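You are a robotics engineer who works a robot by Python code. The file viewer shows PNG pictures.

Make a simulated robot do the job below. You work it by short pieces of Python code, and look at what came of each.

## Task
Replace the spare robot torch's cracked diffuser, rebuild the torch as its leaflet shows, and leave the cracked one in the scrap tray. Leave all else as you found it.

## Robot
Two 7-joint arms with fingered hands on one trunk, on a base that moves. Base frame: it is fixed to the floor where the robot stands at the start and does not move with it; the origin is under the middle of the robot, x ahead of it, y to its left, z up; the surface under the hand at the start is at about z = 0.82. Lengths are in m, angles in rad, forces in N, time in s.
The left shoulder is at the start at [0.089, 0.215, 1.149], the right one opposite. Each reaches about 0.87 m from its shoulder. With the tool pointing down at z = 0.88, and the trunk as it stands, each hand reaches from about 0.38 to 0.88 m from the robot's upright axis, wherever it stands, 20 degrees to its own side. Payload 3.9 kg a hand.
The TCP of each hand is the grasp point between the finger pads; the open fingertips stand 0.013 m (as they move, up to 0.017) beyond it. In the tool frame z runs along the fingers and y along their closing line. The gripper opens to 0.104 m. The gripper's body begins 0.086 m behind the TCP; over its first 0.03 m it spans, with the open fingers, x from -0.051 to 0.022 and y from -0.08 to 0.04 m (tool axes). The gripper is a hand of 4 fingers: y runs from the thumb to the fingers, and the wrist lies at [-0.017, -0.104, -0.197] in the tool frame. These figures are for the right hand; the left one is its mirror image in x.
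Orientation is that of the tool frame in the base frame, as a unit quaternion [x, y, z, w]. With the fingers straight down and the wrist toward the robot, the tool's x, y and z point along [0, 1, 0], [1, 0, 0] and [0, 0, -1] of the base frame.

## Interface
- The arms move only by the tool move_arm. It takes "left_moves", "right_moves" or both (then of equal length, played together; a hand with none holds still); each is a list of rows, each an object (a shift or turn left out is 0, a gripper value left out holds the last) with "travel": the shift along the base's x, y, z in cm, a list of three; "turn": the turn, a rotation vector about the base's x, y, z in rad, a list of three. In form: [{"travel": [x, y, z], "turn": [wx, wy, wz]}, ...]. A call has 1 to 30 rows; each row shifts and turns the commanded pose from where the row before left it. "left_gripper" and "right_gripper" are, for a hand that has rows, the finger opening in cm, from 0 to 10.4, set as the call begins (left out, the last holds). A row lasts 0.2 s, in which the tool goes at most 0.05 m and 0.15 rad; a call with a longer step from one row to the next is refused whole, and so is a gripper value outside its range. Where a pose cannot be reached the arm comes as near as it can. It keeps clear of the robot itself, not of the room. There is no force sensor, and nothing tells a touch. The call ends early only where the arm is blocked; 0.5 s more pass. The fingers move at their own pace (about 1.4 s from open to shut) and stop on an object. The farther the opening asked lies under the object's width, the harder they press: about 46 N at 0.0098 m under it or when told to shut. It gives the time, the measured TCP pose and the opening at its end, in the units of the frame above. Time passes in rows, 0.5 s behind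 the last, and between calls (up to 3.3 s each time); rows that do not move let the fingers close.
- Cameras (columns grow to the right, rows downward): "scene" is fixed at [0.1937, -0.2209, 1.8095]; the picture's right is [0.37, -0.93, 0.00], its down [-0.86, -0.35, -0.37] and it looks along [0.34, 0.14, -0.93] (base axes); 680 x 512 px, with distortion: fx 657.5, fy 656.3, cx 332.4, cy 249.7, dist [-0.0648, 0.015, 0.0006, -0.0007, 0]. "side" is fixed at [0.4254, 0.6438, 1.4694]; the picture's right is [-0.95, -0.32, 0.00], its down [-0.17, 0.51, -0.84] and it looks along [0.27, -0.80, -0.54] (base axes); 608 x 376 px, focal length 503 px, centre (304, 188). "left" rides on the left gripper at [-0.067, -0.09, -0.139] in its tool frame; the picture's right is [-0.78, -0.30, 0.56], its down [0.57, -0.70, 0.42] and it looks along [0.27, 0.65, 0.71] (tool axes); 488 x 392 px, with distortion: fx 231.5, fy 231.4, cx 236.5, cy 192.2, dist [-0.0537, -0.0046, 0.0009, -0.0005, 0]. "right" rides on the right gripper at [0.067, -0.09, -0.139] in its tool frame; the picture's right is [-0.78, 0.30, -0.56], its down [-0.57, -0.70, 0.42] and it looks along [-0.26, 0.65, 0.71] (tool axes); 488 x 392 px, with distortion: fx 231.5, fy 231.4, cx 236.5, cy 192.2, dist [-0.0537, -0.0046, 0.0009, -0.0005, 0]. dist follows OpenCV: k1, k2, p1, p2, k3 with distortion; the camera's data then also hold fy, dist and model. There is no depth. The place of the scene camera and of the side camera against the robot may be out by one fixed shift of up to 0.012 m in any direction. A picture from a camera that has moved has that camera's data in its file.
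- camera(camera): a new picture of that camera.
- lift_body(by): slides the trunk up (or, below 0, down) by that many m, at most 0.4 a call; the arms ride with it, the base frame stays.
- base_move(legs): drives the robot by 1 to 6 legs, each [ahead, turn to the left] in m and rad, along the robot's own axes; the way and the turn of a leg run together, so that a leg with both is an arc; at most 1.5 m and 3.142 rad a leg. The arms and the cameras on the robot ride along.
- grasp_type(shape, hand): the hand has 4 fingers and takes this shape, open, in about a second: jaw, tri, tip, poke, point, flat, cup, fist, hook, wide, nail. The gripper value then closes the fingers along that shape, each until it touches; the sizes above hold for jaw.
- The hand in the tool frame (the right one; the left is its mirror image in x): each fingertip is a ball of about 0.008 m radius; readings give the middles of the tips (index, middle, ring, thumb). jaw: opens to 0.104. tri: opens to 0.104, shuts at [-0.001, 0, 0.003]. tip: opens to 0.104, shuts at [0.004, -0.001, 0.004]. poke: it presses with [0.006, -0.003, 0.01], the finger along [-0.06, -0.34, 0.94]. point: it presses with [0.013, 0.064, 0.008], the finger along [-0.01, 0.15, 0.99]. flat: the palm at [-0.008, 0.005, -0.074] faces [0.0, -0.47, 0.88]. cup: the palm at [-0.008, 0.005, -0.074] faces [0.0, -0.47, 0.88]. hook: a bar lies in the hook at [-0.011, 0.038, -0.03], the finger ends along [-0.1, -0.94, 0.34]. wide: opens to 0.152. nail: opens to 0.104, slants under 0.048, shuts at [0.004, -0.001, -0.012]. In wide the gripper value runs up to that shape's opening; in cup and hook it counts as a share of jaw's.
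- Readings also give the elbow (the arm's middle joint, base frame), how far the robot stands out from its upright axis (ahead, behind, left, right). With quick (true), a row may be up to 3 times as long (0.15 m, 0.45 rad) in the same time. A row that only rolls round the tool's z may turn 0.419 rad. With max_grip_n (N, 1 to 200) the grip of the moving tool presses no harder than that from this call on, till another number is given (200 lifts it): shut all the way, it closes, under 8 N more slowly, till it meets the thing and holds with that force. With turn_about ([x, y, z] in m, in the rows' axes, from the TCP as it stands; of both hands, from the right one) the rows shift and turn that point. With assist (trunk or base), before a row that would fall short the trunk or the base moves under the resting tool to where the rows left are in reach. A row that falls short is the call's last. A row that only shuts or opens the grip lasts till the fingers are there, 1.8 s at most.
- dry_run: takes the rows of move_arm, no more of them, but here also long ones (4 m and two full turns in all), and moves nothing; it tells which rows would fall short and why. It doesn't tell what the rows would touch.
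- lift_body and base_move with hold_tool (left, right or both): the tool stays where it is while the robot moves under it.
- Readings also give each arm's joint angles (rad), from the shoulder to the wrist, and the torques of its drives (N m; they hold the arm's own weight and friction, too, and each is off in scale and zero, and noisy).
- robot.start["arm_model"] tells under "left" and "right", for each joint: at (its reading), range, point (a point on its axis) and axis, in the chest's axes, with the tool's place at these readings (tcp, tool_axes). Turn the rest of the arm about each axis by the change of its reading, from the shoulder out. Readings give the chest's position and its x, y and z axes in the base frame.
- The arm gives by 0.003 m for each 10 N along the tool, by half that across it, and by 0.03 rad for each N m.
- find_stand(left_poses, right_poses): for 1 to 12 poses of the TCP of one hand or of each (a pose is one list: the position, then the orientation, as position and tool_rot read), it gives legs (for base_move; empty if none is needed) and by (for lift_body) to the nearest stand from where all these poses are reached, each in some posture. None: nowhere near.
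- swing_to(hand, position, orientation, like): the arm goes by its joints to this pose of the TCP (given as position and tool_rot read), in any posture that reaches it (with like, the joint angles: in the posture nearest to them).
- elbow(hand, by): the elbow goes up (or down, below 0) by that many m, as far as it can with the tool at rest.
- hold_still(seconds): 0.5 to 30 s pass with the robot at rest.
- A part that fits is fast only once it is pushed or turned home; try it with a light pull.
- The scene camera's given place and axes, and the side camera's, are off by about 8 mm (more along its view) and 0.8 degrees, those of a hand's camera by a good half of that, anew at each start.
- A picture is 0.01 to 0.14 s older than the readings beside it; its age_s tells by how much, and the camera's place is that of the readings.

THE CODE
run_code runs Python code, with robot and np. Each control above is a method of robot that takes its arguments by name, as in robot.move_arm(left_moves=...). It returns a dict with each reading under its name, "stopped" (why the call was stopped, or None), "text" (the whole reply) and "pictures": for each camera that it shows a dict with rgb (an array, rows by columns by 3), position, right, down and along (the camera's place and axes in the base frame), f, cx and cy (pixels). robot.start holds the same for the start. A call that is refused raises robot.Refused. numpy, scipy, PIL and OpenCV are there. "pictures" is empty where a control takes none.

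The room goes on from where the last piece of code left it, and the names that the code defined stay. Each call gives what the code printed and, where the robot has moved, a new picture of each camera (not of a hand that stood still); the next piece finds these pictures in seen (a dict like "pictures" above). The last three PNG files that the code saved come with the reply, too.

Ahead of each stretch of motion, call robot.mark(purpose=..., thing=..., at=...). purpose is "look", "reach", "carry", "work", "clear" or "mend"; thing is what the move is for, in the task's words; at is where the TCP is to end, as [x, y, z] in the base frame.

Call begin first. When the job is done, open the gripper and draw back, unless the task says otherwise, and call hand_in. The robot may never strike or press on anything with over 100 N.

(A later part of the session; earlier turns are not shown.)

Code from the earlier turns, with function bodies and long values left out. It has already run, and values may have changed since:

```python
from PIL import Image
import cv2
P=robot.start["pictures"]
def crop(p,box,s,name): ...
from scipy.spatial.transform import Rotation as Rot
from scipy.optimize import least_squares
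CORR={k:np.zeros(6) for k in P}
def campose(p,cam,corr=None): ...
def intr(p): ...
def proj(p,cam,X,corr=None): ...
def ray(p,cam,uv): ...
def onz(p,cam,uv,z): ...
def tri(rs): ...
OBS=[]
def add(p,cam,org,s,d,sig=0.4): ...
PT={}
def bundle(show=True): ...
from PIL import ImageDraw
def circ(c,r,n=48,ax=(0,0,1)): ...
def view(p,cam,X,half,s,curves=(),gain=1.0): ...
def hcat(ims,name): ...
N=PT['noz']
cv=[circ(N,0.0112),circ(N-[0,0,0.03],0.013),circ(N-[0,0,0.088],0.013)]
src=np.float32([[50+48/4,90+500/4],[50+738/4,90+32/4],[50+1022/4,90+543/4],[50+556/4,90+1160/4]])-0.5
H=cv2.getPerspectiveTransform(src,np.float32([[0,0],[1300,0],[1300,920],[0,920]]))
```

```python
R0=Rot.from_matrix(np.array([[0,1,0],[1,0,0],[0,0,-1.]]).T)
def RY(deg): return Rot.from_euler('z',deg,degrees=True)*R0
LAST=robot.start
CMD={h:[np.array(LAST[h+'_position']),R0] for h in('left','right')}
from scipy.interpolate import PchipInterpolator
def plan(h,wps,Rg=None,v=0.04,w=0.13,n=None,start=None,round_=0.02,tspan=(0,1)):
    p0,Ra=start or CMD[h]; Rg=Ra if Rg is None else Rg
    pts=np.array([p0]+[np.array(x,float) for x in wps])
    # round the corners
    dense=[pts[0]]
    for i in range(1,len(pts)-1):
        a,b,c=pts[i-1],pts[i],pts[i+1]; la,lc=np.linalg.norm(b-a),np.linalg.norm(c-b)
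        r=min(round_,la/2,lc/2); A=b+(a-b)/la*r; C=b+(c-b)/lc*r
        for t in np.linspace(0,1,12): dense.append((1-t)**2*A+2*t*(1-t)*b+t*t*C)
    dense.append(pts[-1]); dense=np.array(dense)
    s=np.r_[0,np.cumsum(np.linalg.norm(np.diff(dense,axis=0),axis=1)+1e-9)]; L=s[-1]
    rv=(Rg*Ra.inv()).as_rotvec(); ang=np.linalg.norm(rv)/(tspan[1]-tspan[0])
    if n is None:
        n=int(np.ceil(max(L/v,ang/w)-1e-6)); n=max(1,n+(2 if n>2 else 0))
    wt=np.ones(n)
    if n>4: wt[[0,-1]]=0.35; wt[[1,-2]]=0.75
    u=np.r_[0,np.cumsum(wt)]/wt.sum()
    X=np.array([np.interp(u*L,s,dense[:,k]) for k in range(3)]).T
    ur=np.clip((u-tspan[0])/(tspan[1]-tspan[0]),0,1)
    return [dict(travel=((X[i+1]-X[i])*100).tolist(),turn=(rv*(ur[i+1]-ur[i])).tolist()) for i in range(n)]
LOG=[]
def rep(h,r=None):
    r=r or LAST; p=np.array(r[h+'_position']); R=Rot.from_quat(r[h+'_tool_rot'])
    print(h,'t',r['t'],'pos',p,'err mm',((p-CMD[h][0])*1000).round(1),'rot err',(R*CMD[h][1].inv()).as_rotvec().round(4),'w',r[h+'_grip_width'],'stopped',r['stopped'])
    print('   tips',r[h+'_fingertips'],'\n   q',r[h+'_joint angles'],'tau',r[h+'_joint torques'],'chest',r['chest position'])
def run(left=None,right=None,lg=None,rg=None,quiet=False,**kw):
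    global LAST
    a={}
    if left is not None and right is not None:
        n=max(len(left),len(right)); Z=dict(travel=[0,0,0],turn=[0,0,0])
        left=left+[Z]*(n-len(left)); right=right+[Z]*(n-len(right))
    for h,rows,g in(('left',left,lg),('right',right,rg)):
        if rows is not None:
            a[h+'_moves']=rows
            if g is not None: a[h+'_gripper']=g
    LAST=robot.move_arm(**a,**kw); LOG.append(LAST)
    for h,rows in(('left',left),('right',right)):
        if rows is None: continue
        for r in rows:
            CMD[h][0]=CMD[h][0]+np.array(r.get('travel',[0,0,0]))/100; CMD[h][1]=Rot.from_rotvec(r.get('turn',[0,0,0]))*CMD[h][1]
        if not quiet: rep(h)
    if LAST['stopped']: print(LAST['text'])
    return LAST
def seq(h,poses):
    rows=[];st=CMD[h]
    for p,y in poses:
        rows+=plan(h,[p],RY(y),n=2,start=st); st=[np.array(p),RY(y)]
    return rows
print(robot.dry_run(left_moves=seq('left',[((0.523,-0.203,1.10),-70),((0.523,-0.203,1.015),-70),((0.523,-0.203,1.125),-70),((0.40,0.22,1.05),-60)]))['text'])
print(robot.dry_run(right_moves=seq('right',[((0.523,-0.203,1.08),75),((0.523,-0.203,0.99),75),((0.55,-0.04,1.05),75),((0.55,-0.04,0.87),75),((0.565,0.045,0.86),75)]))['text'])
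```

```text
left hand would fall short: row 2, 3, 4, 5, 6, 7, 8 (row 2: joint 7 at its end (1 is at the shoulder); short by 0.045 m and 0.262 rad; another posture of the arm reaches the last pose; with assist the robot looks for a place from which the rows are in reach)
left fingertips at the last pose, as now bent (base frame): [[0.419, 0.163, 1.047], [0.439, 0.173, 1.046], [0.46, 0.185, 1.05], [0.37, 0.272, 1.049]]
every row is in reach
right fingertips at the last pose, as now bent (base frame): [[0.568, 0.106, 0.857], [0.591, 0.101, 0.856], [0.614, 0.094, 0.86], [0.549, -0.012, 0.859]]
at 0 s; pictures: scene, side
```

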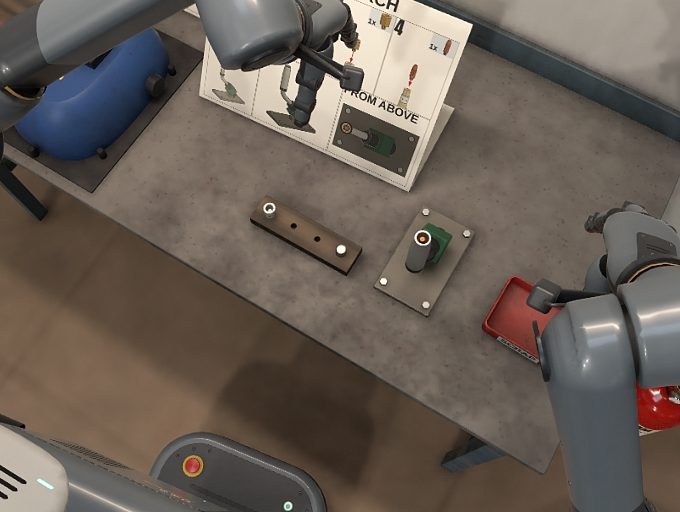

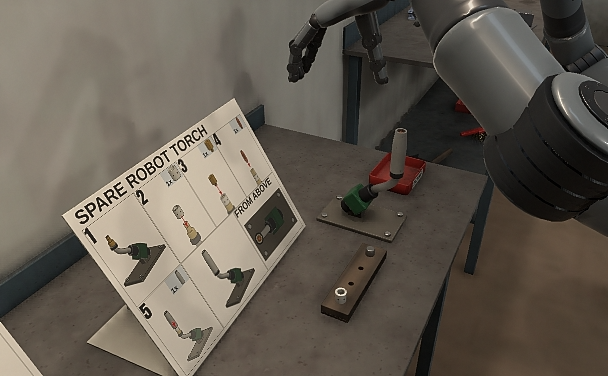

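```python
AM=robot.start['arm_model']
def fk(h,q,chest=np.array([0.0006,-0.0005,1.1219])):
    m=AM[h]; R=np.eye(3); t=np.zeros(3); pts=[]
    for i in range(7):
        a=np.array(m['axis'][i]);a/=np.linalg.norm(a); p=np.array(m['point'][i]); Ri=Rot.from_rotvec(a*(q[i]-m['at'][i])).as_matrix()
        pts.append(R@p+t+chest); t=t+R@(p-Ri@p); R=R@Ri
    return R@np.array(m['tcp'])+t+chest, Rot.from_matrix(R@np.array(m['tool_axes']).T), np.array(pts)
def ik(h,p,R,q0):
    def f(q):
        a,b,_=fk(h,q); return np.r_[(a-p)*100,(b*R.inv()).as_rotvec()*30,(q-q0)*0.05]
    return least_squares(f,q0).x
for yaw in (0,-20,-35,-50):
    q=np.array(AM['left']['at']); print('yaw',yaw)
    for p in [(0.523,-0.203,1.10),(0.523,-0.203,1.015),(0.523,-0.203,1.125),(0.47,0.0,1.12),(0.42,0.24,1.05)]:
        q=ik('left',np.array(p),RY(yaw),q); print('  ',p,q.round(2),fk('left',q)[2][3].round(2))
    print(robot.dry_run(left_moves=seq('left',[((0.523,-0.203,1.10),yaw),((0.523,-0.203,1.015),yaw),((0.523,-0.203,1.125),yaw),((0.42,0.24,1.05),yaw)]))['text'].split('\n')[0])
for yaw in (45,75,90):
    q=np.array(AM['right']['at']); print('R yaw',yaw)
    for p in [(0.523,-0.203,1.08),(0.523,-0.203,0.99),(0.55,-0.04,0.87),(0.565,0.045,0.86),(0.54,-0.4,0.86)]:
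        q=ik('right',np.array(p),RY(yaw),q); print('  ',p,q.round(2),fk('right',q)[2][3].round(2))
```

```text
yaw 0
   (0.523, -0.203, 1.1) [ 1.95  0.28 -1.17  1.13 -1.89  1.59 -1.9 ] [0.35 0.15 1.25]
   (0.523, -0.203, 1.015) [ 1.84  0.26 -1.26  1.23 -1.97  1.5  -1.79] [0.37 0.15 1.22]
   (0.523, -0.203, 1.125) [ 1.99  0.28 -1.15  1.08 -1.88  1.61 -1.94] [0.35 0.14 1.26]
   (0.47, 0.0, 1.12) [ 1.76  0.97 -1.03  1.88 -1.76  1.68 -1.88] [0.33 0.35 1.25]
   (0.42, 0.24, 1.05) [ 1.63  2.05 -1.29  2.35 -1.51  1.14 -2.4 ] [0.07 0.49 1.23]
every row is in reach
yaw -20
   (0.523, -0.203, 1.1) [ 1.87  0.37 -1.12  1.22 -1.85  1.42 -2.22] [0.36 0.18 1.24]
   (0.523, -0.203, 1.015) [ 1.75  0.36 -1.22  1.32 -1.94  1.32 -2.11] [0.37 0.19 1.2 ]
   (0.523, -0.203, 1.125) [ 1.9   0.36 -1.1   1.18 -1.83  1.45 -2.25] [0.36 0.18 1.25]
   (0.47, 0.0, 1.12) [ 1.64  1.04 -0.95  1.9  -1.69  1.49 -2.25] [0.32 0.38 1.23]
   (0.42, 0.24, 1.05) [ 1.56  2.12 -1.33  2.3  -1.27  0.96 -2.94] [0.05 0.49 1.23]
every row is in reach
yaw -35
   (0.523, -0.203, 1.1) [ 1.8   0.4  -1.08  1.24 -1.78  1.32 -2.5 ] [0.37 0.2  1.22]
   (0.523, -0.203, 1.015) [ 1.68  0.4  -1.17  1.34 -1.88  1.21 -2.41] [0.38 0.21 1.19]
   (0.523, -0.203, 1.125) [ 1.83  0.4  -1.05  1.2  -1.76  1.35 -2.53] [0.37 0.19 1.23]
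   (0.47, 0.0, 1.12) [ 1.54  1.06 -0.87  1.88 -1.61  1.4  -2.55] [0.32 0.39 1.21]
   (0.42, 0.24, 1.05) [ 1.48  2.12 -1.33  2.24 -1.06  0.91 -3.36] [0.05 0.49 1.24]
left hand would fall short: row 8 (row 8: joint 7 at its end (1 is at the shoulder); short by 0.042 m and 0.017 rad; another posture of the arm reaches the last pose; with assist the robot looks for a place from which the rows are in reach)
yaw -50
   (0.523, -0.203, 1.1) [ 1.72  0.41 -1.02  1.21 -1.69  1.26 -2.82] [0.38 0.2  1.2 ]
   (0.523, -0.203, 1.015) [ 1.6   0.41 -1.1   1.31 -1.79  1.14 -2.77] [0.38 0.22 1.16]
   (0.523, -0.203, 1.125) [ 1.76  0.4  -1.    1.17 -1.67  1.3  -2.85] [0.37 0.2  1.21]
   (0.47, 0.0, 1.12) [ 1.43  1.03 -0.79  1.83 -1.52  1.37 -2.87] [0.32 0.39 1.18]
   (0.42, 0.24, 1.05) [ 1.35  2.08 -1.27  2.17 -0.86  0.95 -3.75] [0.06 0.49 1.24]
left hand would fall short: row 8 (row 8: joint 7 at its end (1 is at the shoulder); short by 0.16 m and 0.017 rad; another posture of the arm reaches the last pose; with assist the robot looks for a place from which the rows are in reach)
R yaw 45
   (0.523, -0.203, 1.08) [ 0.71  0.94 -0.04  2.13  1.4  -1.74  0.14] [ 0.26 -0.43  1.03]
   (0.523, -0.203, 0.99) [ 0.47  0.91 -0.09  2.2   1.26 -1.58  0.06] [ 0.21 -0.44  0.98]
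   (0.55, -0.04, 0.87) [ 0.57  0.58 -0.61  2.03  0.75 -1.38  0.22] [ 0.25 -0.35  0.93]
   (0.565, 0.045, 0.86) [ 0.71  0.39 -0.75  1.84  0.64 -1.35  0.31] [ 0.29 -0.29  0.93]
   (0.54, -0.4, 0.86) [ 0.21  0.76  0.23  1.79  1.21 -1.57 -0.62] [ 0.16 -0.42  0.93]
R yaw 75
   (0.523, -0.203, 1.08) [ 0.8   0.81  0.01  1.92  1.62 -1.91 -0.34] [ 0.29 -0.4   1.02]
   (0.523, -0.203, 0.99) [ 0.58  0.78 -0.03  2.    1.5  -1.79 -0.46] [ 0.25 -0.41  0.97]
   (0.55, -0.04, 0.87) [ 0.62  0.5  -0.47  1.87  1.1  -1.49 -0.4 ] [ 0.27 -0.33  0.93]
   (0.565, 0.045, 0.86) [ 0.75  0.33 -0.6   1.69  1.   -1.41 -0.33] [ 0.3  -0.27  0.94]
   (0.54, -0.4, 0.86) [ 0.39  0.83  0.15  1.54  1.43 -1.79 -1.1 ] [ 0.2  -0.43  0.96]
R yaw 90
   (0.523, -0.203, 1.08) [ 0.86  0.74  0.02  1.81  1.69 -2.04 -0.55] [ 0.3  -0.38  1.02]
   (0.523, -0.203, 0.99) [ 0.66  0.71 -0.02  1.88  1.58 -1.93 -0.68] [ 0.27 -0.39  0.98]
   (0.55, -0.04, 0.87) [ 0.68  0.44 -0.42  1.76  1.23 -1.61 -0.67] [ 0.28 -0.31  0.94]
   (0.565, 0.045, 0.86) [ 0.8   0.28 -0.55  1.57  1.14 -1.51 -0.63] [ 0.31 -0.26  0.95]
   (0.54, -0.4, 0.86) [ 0.49  0.84  0.07  1.41  1.49 -1.91 -1.33] [ 0.22 -0.43  0.97]
at 0 s; pictures: scene, side
```

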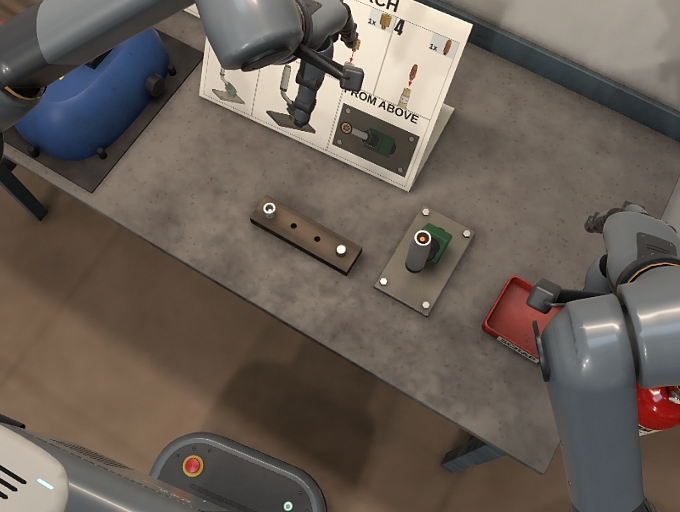

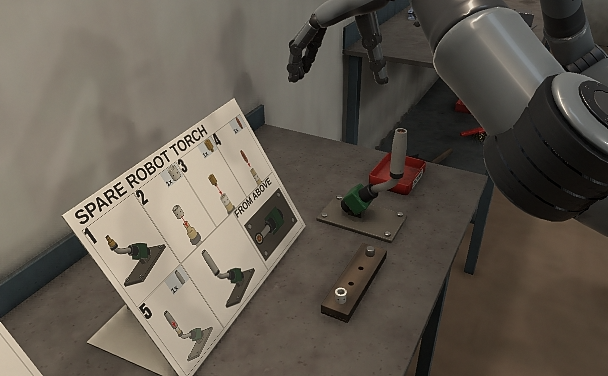

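```python
robot.mark(purpose="reach",thing="torch nozzle",at=[0.523,-0.203,1.017])
r=robot.grasp_type(shape='tri',hand='left'); print(r['left_fingertips'],r['left_grip_width'])
run(left=plan('left',[(0.523,-0.203,1.13),(0.523,-0.203,1.085)],RY(-25),round_=0.04),lg=5.5)
print(LAST['pictures'].keys())
```

```text
[[-0.012, 0.0587, 0.0031], [0.0106, 0.0594, 0.0043], [0.0298, -0.0084, -0.0493], [-0.0005, -0.0598, 0.0013]] 0.1036
left t 3.6 pos [ 0.5237 -0.2033  1.0847] err mm [ 0.7 -0.3 -0.3] rot err [-0.0021  0.0034  0.0016] w 0.0558 stopped None
   tips [[-0.0096, 0.0359, 0.0042], [0.0113, 0.0348, 0.0035], [0.0301, -0.0074, -0.0542], [-0.0007, -0.0362, 0.0019]] 
   q [1.831, 0.387, -1.14, 1.258, -1.833, 1.356, -2.281] tau [14.85, 7.12, 9.09, -1.75, 0.37, -0.37, 0.14] chest [0.0005, -0.0007, 1.1219]
dict_keys([])
at 4 s; pictures: scene, left, side
```

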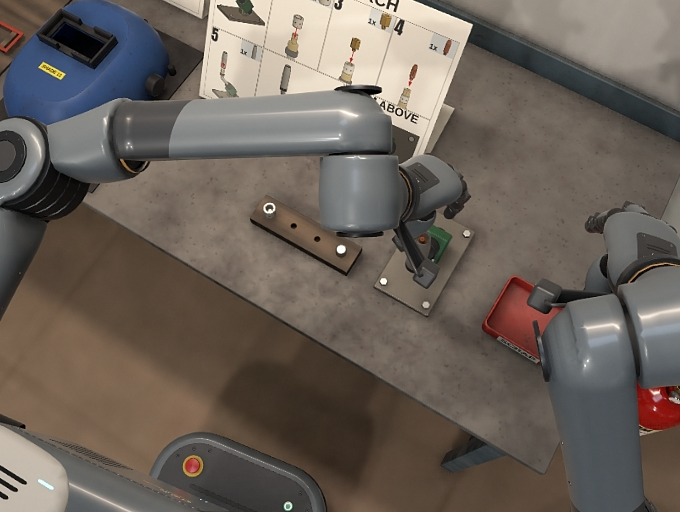

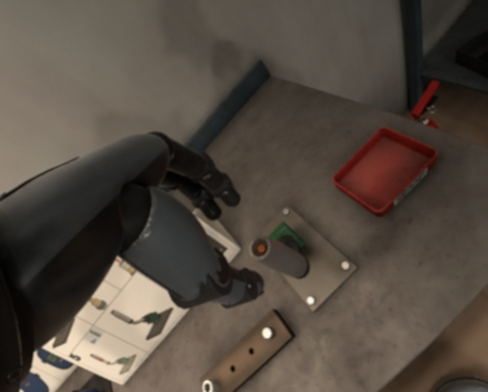

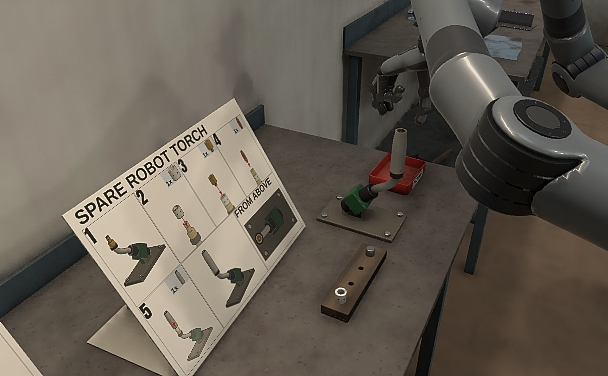

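```python
S1=dict(seen); print(S1.keys(), S1['left']['position'], S1['left']['age_s'])
def grid(p,box,s,name,gain=1.0):
    a=np.clip(p['rgb'].astype(float)*gain,0,255).astype(np.uint8)
    im=Image.fromarray(a).crop(box); im=im.resize((im.width*s,im.height*s),Image.BICUBIC); im.save(name); return im
im=grid(S1['left'],(190,195,370,392),6,'a.png',1.2)
for n in PT: print(n,(proj(S1['left'],'left',PT[n])-[190,195]+0.5)*6)
```

```text
dict_keys(['scene', 'right', 'left', 'side']) [ 0.4147 -0.2268  1.2236] 0.041
FL [407.4596 271.675 ]
FR [568.1532  99.7628]
NL [712.9552 635.3259]
NR [922.4408 425.7531]
dif [  94.313  1158.7347]
h1 [358.6105 940.822 ]
h2 [ 246.5153 1045.4805]
noz [396.8015 308.5978]
peg [449.9628 830.345 ]
at 4 s; pictures: a.png
```

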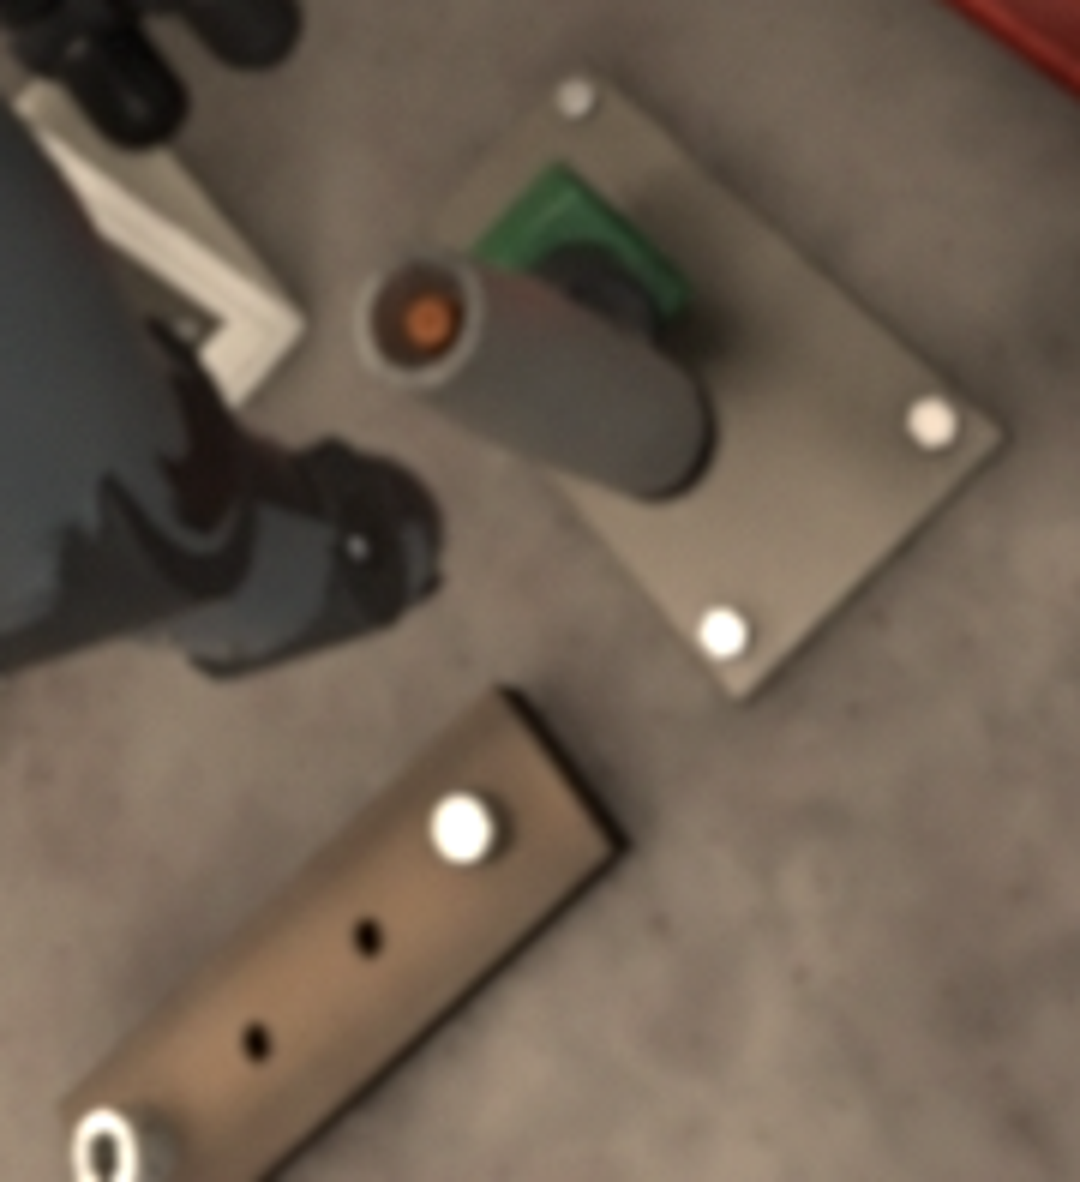

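```python
add(S1['left'],'left',(190,195),6,dict(noz=(419,319),FR=(575,97),NL=(722,633),NR=(931,421),peg=(462,828),h1=(367,937),h2=(256,1042),dif=(105,1158)))
NUI={}
def bundle(show=True,extra=None):
    names=sorted({o[2] for o in OBS}); cams=list(CORR)
    pics=[]
    for o in OBS:
        if o[1] in('left','right') and id(o[0]) not in pics: pics.append(id(o[0]))
    for n in names:
        if n not in PT: PT[n]=tri([ray(o[0],o[1],o[3]) for o in OBS if o[2]==n])
    k0=24+3*len(names)
    x0=np.r_[np.concatenate([CORR[c] for c in cams]),np.concatenate([PT[n] for n in names]),np.zeros(6*len(pics))]
    G={}
    for o in OBS: G.setdefault(id(o[0]),[]).append(o)
    tc=np.array([0,0.034,0.175])
    def f(x):
        C={c:x[6*i:6*i+6] for i,c in enumerate(cams)}; X={n:x[24+3*i:27+3*i] for i,n in enumerate(names)}
        r=[]
        for k,g in G.items():
            c=C[g[0][1]].copy()
            if k in pics:
                j=k0+6*pics.index(k); e=x[j:j+6]; c=c+np.r_[e[:3]-np.cross(e[3:],tc),e[3:]]
            r.append(((proj(g[0][0],g[0][1],np.array([X[o[2]] for o in g]),c)-np.array([o[3] for o in g]))/np.array([o[4] for o in g])[:,None]).ravel()*1.6)
        for c in cams:
            k=1 if c in('scene','side') else 0.55
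            r.append(C[c]/(k*np.array([.006,.006,.009,.009,.009,.009])))
        r.append(x[k0:]/np.tile([.0005]*3+[.002]*3,len(pics)))
        for a in ('FR','NL','NR'): r.append([(X[a][2]-X['FL'][2])/0.0002])
        r.append([(X['h1'][2]-X['h2'][2])/0.0002])
        for e in EXTRA: r.append(np.atleast_1d(e(X)))
        return np.concatenate(r)
    s=least_squares(f,x0,x_scale=0.01); cov=np.linalg.inv(s.jac.T@s.jac); sd=np.sqrt(np.diag(cov))
    for i,c in enumerate(cams): CORR[c]=s.x[6*i:6*i+6]
    for i,n in enumerate(names): PT[n]=s.x[24+3*i:27+3*i]
    for i,k in enumerate(pics): NUI[k]=s.x[k0+6*i:k0+6*i+6]
    if show:
        print('cost',s.cost,len(s.fun)-len(x0))
        for c in cams: print(c,CORR[c])
        for i,n in enumerate(names): print(n,PT[n],sd[24+3*i:27+3*i])
EXTRA=[]
bundle()
tips=np.array(LAST['left_fingertips']); Rm=Rot.from_quat(LAST['left_tool_rot']); T=np.array(LAST['left_position'])+Rm.apply(tips)
def ball(p,cam,c,r=0.008):
    t,_=campose(p,cam); return circ(c,r,24,ax=c-t)
hcat([view(S1[c],c,LAST['left_position'],hw,s,[ball(S1[c],c,t) for t in T],2.0) for c,hw,s in(('left',(50,70),7),('side',(40,50),9))],'a.png')
```

```text
cost 15.52148516449344 55
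scene [-0.0061  0.0106 -0.0112  0.0067 -0.0013  0.0081]
right [ 0.0038 -0.0022  0.0025 -0.0031  0.0008 -0.0042]
left [-0.0002  0.0014  0.0011 -0.008   0.0042  0.0048]
side [ 0.0041  0.0056  0.0029 -0.0003 -0.0068  0.0104]
FL [ 0.662  -0.1884  0.8392] [0.0034 0.0023 0.0046]
FR [ 0.6495 -0.263   0.8392] [0.0035 0.0025 0.0046]
NL [ 0.5231 -0.1652  0.8392] [0.0027 0.0021 0.0046]
NR [ 0.5105 -0.2397  0.8392] [0.0027 0.0023 0.0046]
dif [0.564  0.0462 0.8641] [0.0028 0.0021 0.0043]
h1 [ 0.5495 -0.0419  0.8448] [0.0028 0.002  0.0044]
h2 [0.5571 0.0021 0.8448] [0.0028 0.0021 0.0044]
noz [ 0.5216 -0.2037  1.0491] [0.0026 0.002  0.0035]
peg [ 0.5421 -0.0863  0.8579] [0.0027 0.002  0.0044]
left origin (184, 165) scale 7
side origin (361, 62) scale 9
at 4 s; pictures: a.png
```

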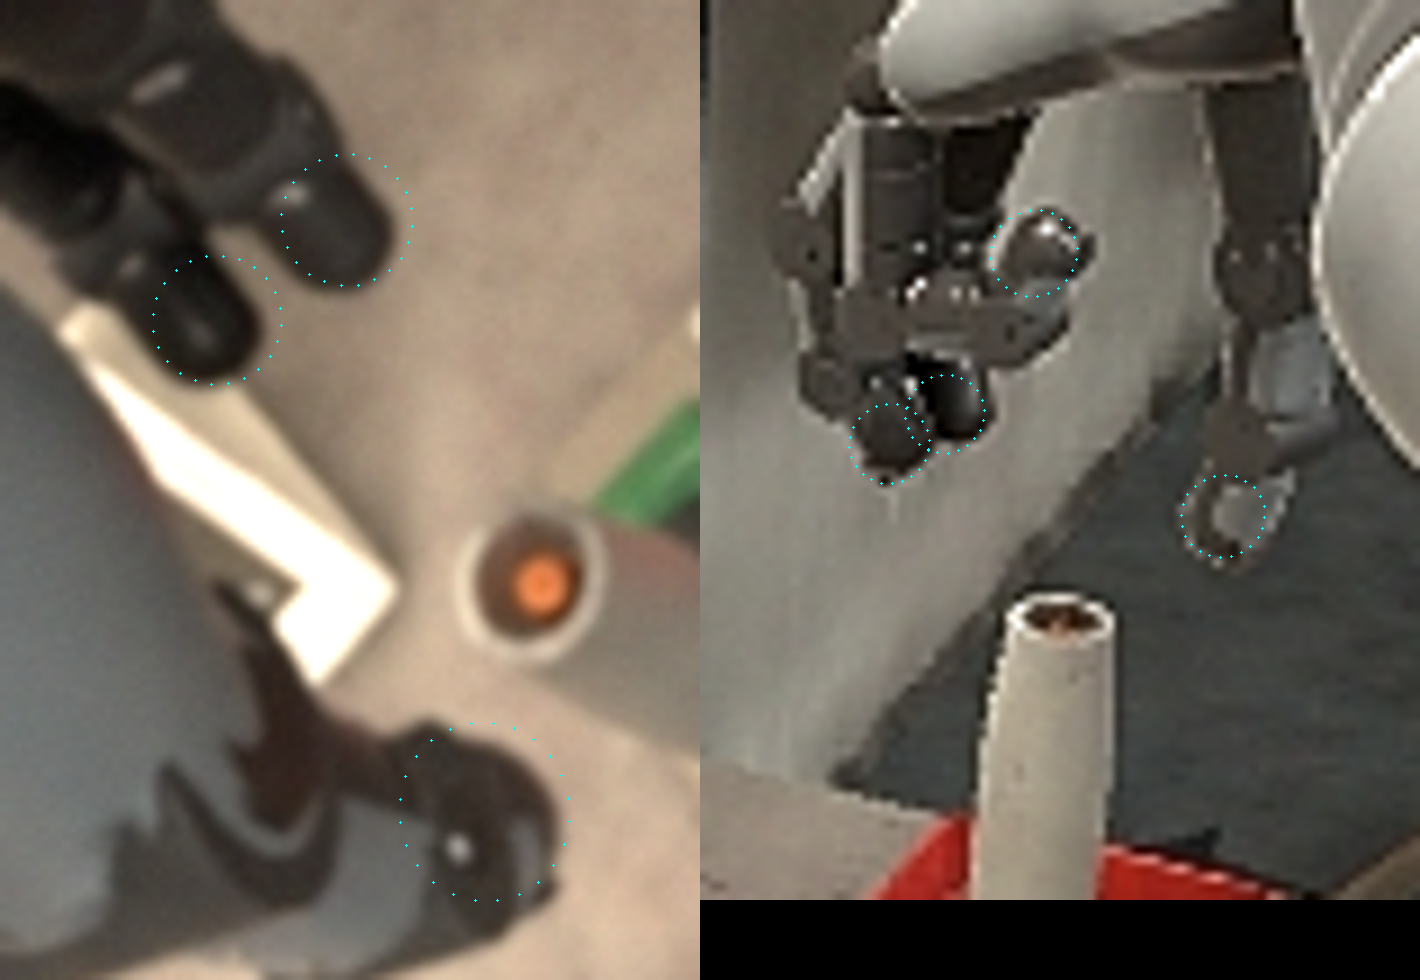

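```python
def known(name,X,sd=0.001):
    PT[name]=np.array(X); EXTRA.append(lambda D,name=name,X=np.array(X):(D[name]-X)/sd)
known('_li1',T[0]);known('_lm1',T[1]);known('_lt1',T[3])
add(S1['left'],'left',(184,165),7,dict(_li1=(336,232),_lm1=(205,326),_lt1=(476,812)),1.2)
add(S1['side'],'side',(361,62),9,dict(_li1=(251,407),_lm1=(192,436),_lt1=(524,520)),0.7)
bundle()
```

```text
cost 18.193998212826756 67
scene [-0.0056  0.0108 -0.0123  0.0062 -0.0007  0.0086]
right [ 0.0046 -0.0012  0.0032 -0.0036  0.0011 -0.0042]
left [ 0.0009  0.0008  0.0015 -0.0075  0.0043  0.0051]
side [ 0.0032  0.0058  0.0034 -0.0009 -0.0062  0.0098]
FL [ 0.6628 -0.1898  0.8371] [0.0014 0.0011 0.0017]
FR [ 0.6503 -0.2646  0.8371] [0.0013 0.0012 0.0017]
NL [ 0.5235 -0.1664  0.8371] [0.001  0.0009 0.0017]
NR [ 0.5109 -0.2411  0.8371] [0.001  0.001  0.0017]
_li1 [ 0.5517 -0.2267  1.0809] [0.0007 0.0007 0.0007]
_lm1 [ 0.5601 -0.2076  1.0816] [0.0007 0.0007 0.0007]
_lt1 [ 0.4911 -0.1889  1.082 ] [0.0007 0.0007 0.0007]
dif [0.5646 0.0455 0.8624] [0.0012 0.0012 0.0017]
h1 [ 0.5501 -0.0428  0.8429] [0.0011 0.001  0.0017]
h2 [0.5577 0.0013 0.8429] [0.0012 0.0011 0.0017]
noz [ 0.5221 -0.2049  1.0475] [0.0007 0.0007 0.0008]
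peg [ 0.5426 -0.0873  0.856 ] [0.001  0.0009 0.0016]
at 4 s; pictures: none, as the robot has not moved
```

```python
Z=dict(travel=[0,0,0],turn=[0,0,0])
run(left=plan('left',[(0.521,-0.2049,1.06),(0.521,-0.2049,1.0145)],v=0.025),lg=4.6)
A0=LAST
run(left=[Z],lg=0,max_grip_n=30)
A1=LAST
def axis(r,h):
    t=np.array(r[h+'_fingertips'])[[0,1,3]]
    A=2*(t[1:,:2]-t[0,:2]); b=(t[1:,:2]**2).sum(1)-(t[0,:2]**2).sum(); c=np.linalg.solve(A,b)
    rad=np.linalg.norm(t[0,:2]-c); c3=np.r_[c,t[:,2].mean()]
    W=np.array(r[h+'_position'])+Rot.from_quat(r[h+'_tool_rot']).apply(c3)
    print('axis in tool',c3,'dia',round(2*(rad-0.008),4),'base',W); return c3,W
axis(LAST,'left')
```

```text
left t 5.7 pos [ 0.5204 -0.2046  1.0149] err mm [-0.6  0.3  0.4] rot err [-0.0021  0.0034  0.0016] w 0.044 stopped None
   tips [[-0.0099, 0.0301, 0.0048], [0.0108, 0.0299, 0.004], [0.0302, -0.0073, -0.0524], [-0.0001, -0.0323, 0.0031]] 
   q [1.747, 0.377, -1.22, 1.335, -1.909, 1.271, -2.194] tau [15.09, 5.66, 9.26, -1.82, 0.23, -0.49, 0.11] chest [0.0005, -0.0005, 1.1219]
left t 7.2 pos [ 0.521  -0.2063  1.0127] err mm [ 0.  -1.4 -1.8] rot err [-0.0021  0.0034  0.0016] w 0.0201 stopped None
   tips [[-0.0077, 0.0178, 0.0041], [0.0108, 0.0149, 0.0029], [0.0297, -0.0065, -0.0565], [-0.0008, -0.0175, 0.0018]] 
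   q [1.747, 0.375, -1.222, 1.333, -1.909, 1.271, -2.196] tau [15.17, 7.24, 9.46, -1.33, 0.14, -0.48, 0.25] chest [0.0008, -0.0007, 1.1218]
axis in tool [-0.0009  0.0008  0.0029] dia 0.0206 base [ 0.5213 -0.2075  1.0098]
at 7 s; pictures: scene, left, side
```

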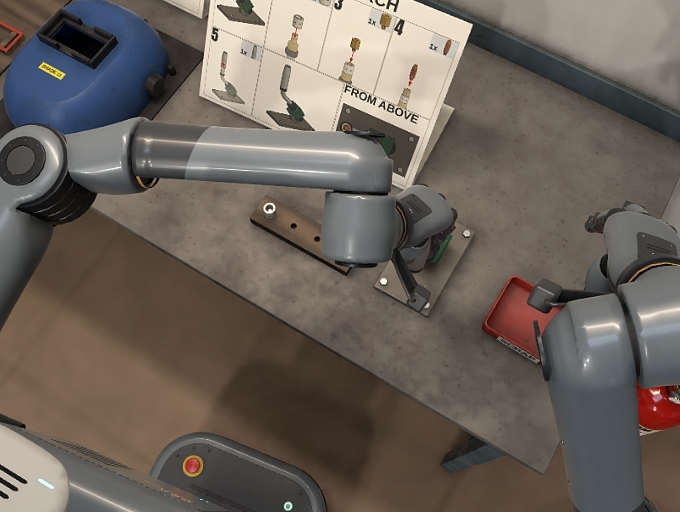

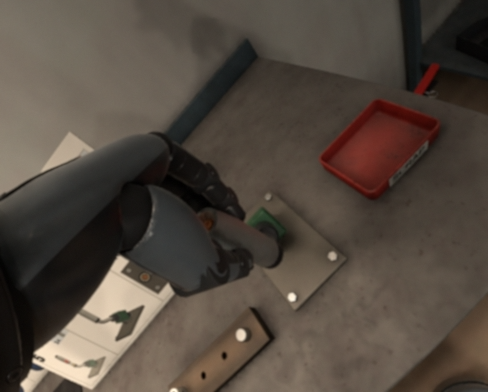

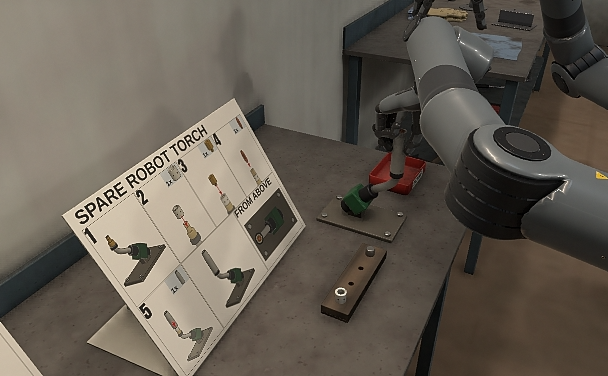

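```python
S2=dict(seen)
robot.mark(purpose="work",thing="torch nozzle",at=[0.521,-0.205,1.12])
run(left=plan('left',[CMD['left'][0]+[0,-0.0005,0.010]],n=4))
A2=LAST
pl=robot.camera(camera='left')['pictures']['left']; ps=robot.camera(camera='side')['pictures']['side']
X=[0.522,-0.205,1.0]
hcat([view(S2['left'],'left',X,(50,50),6,gain=1.8),view(pl,'left',X,(50,50),6,gain=1.8)],'a.png')
hcat([view(S2['side'],'side',X,(30,45),9,gain=1.8),view(ps,'side',X,(30,45),9,gain=1.8)],'b.png')
```

```text
left t 9.1 pos [ 0.5212 -0.2056  1.0241] err mm [ 0.2 -0.2 -0.4] rot err [-0.0011  0.0017  0.0016] w 0.0154 stopped None
   tips [[-0.0077, 0.0178, 0.0041], [0.0109, 0.0158, 0.0041], [0.0303, -0.0045, -0.0637], [0.0002, -0.0172, 0.0018]] 
   q [1.758, 0.379, -1.211, 1.326, -1.899, 1.279, -2.204] tau [13.83, 6.12, 8.28, -1.7, 0.33, -0.29, 0.2] chest [0.0005, -0.0005, 1.1219]
left origin (193, 190) scale 6
left origin (200, 193) scale 6
side origin (368, 108) scale 9
side origin (368, 108) scale 9
at 9 s; pictures: scene, left, side, a.png, b.png
```

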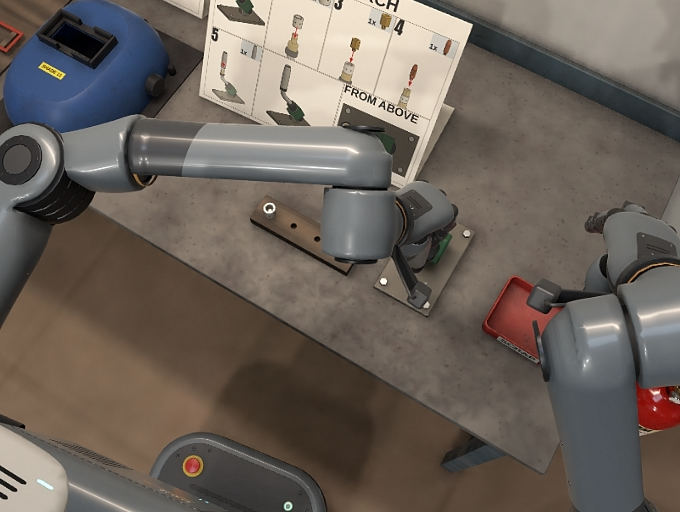

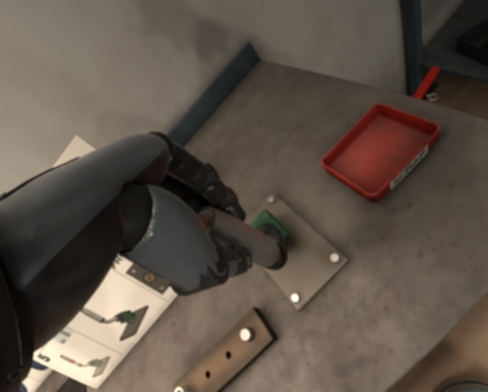

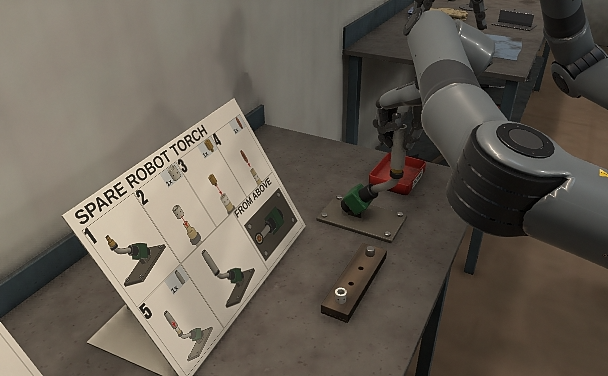

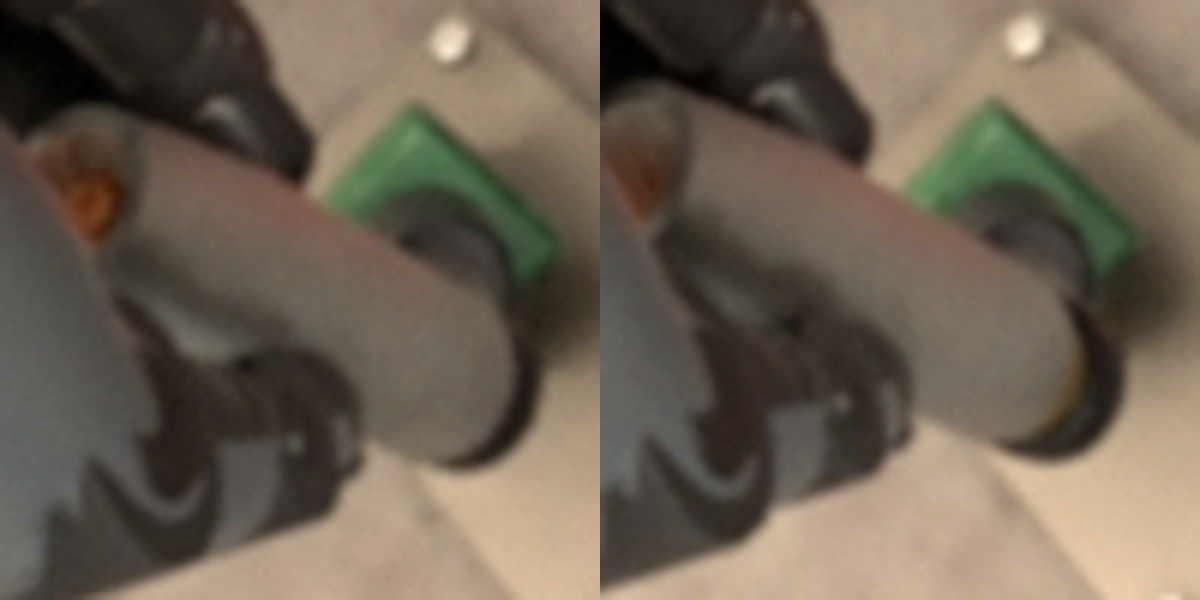

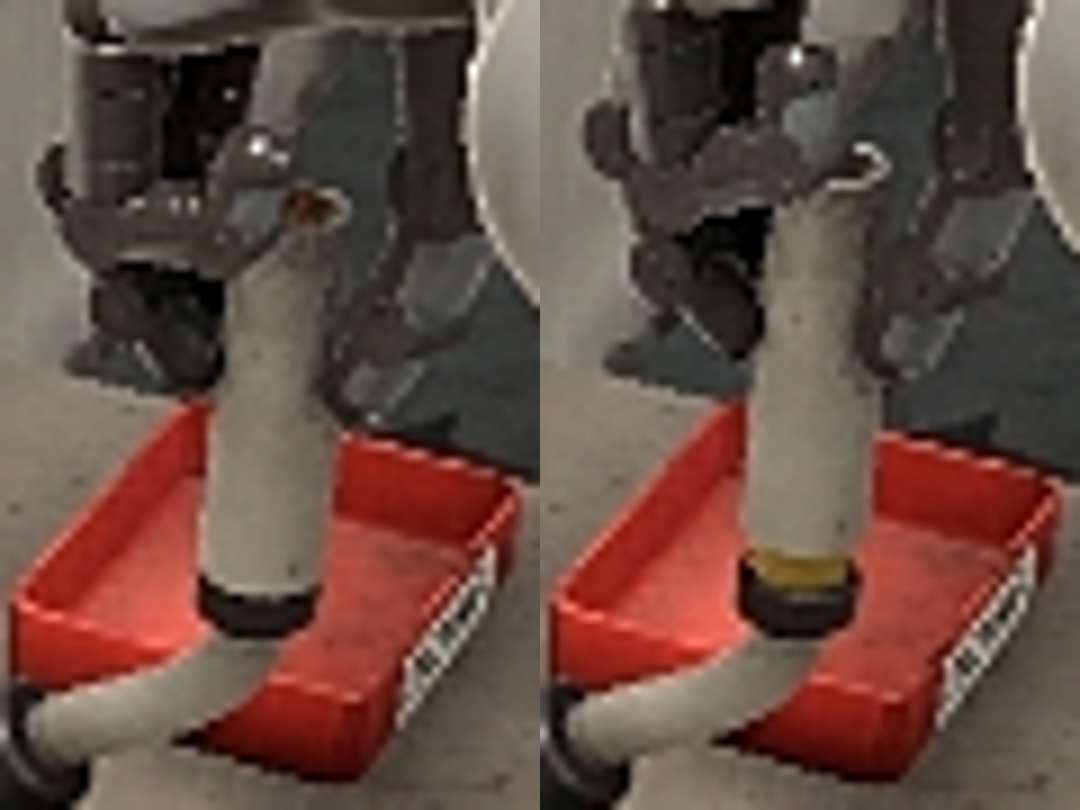

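```python
NOZ_REF=dict(pic=pl,side=ps,read=A2,cmd=CMD['left'][0].copy())
robot.mark(purpose="carry",thing="torch nozzle",at=[0.43,0.25,1.06])
c=CMD['left'][0].copy()
up=plan('left',[c+[0,0,0.088]],v=0.025)
st=[c+[0,0,0.088],RY(-25)]
away=plan('left',[c+[0,0,0.11],(0.47,0.03,1.12),(0.43,0.25,1.06)],RY(0),start=st,round_=0.05,tspan=(0.15,0.9))
print(robot.dry_run(left_moves=up+away)['text'].split('\n')[0],len(up),len(away))
run(left=up+away)
```

```text
every row is in reach 6 15
left t 14.3 pos [0.4286 0.251  1.061 ] err mm [-1.4  1.   1. ] rot err [-0.0042  0.0014  0.0028] w 0.0155 stopped None
   tips [[-0.0077, 0.0178, 0.0041], [0.0105, 0.0151, 0.0042], [0.0302, -0.0044, -0.0635], [0.0002, -0.0172, 0.0018]] 
   q [1.248, 2.079, -0.909, 2.292, -1.428, 1.094, -2.45] tau [6.97, 3.85, 7.29, -5.16, 0.56, -0.64, 0.16] chest [-0.0006, 0.0004, 1.1244]
at 14 s; pictures: scene, left, side
```

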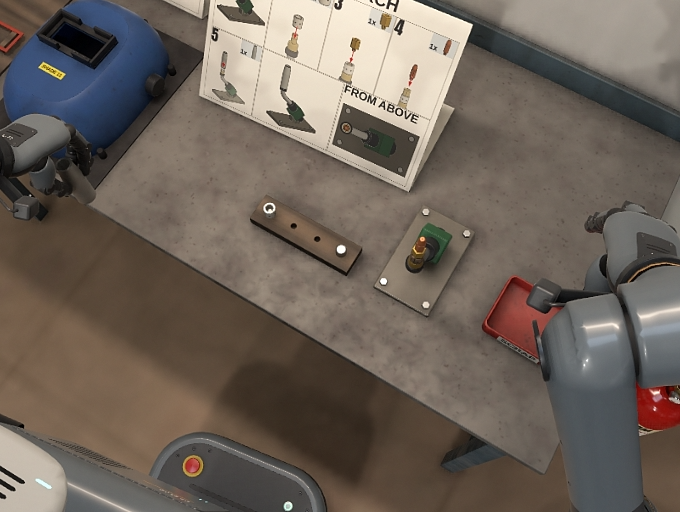

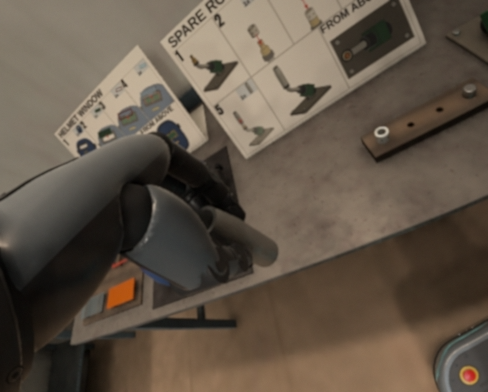

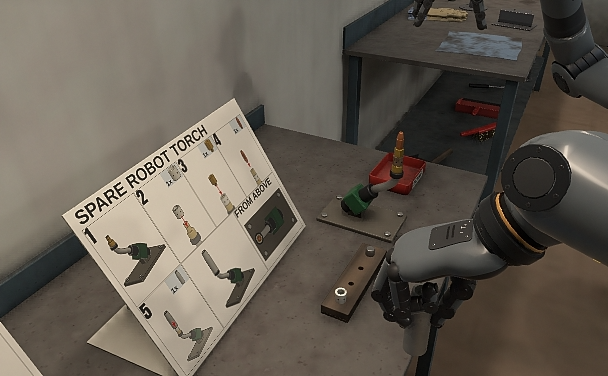

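```python
def avg(cam,n=6):
    ps=[robot.camera(camera=cam)['pictures'][cam] for i in range(n)]
    p=dict(ps[-1]); p['rgb']=np.mean([q['rgb'] for q in ps],0); return p
S3={c:avg(c) for c in('scene','side','right','left')}
AX=PT['noz'][:2].copy()
def zt(z): return np.r_[AX,z]
tk=[np.array([zt(z)+[0.016,0,0]]) for z in np.arange(0.96,1.051,0.01)]
hcat([view(S3[c],c,zt(1.0),(16,30),15,tk if c=='side' else [],1.6) for c in('scene','side','right')],'a.png')
grid(S3['scene'],(195,0,480,195),5,'b.png')
grid(S3['left'],(150,0,440,165),5,'c.png',1.3)
```

```text
scene origin (402, 221) scale 15
side origin (382, 123) scale 15
right origin (45, 150) scale 15
at 14 s; pictures: a.png, b.png, c.png
```

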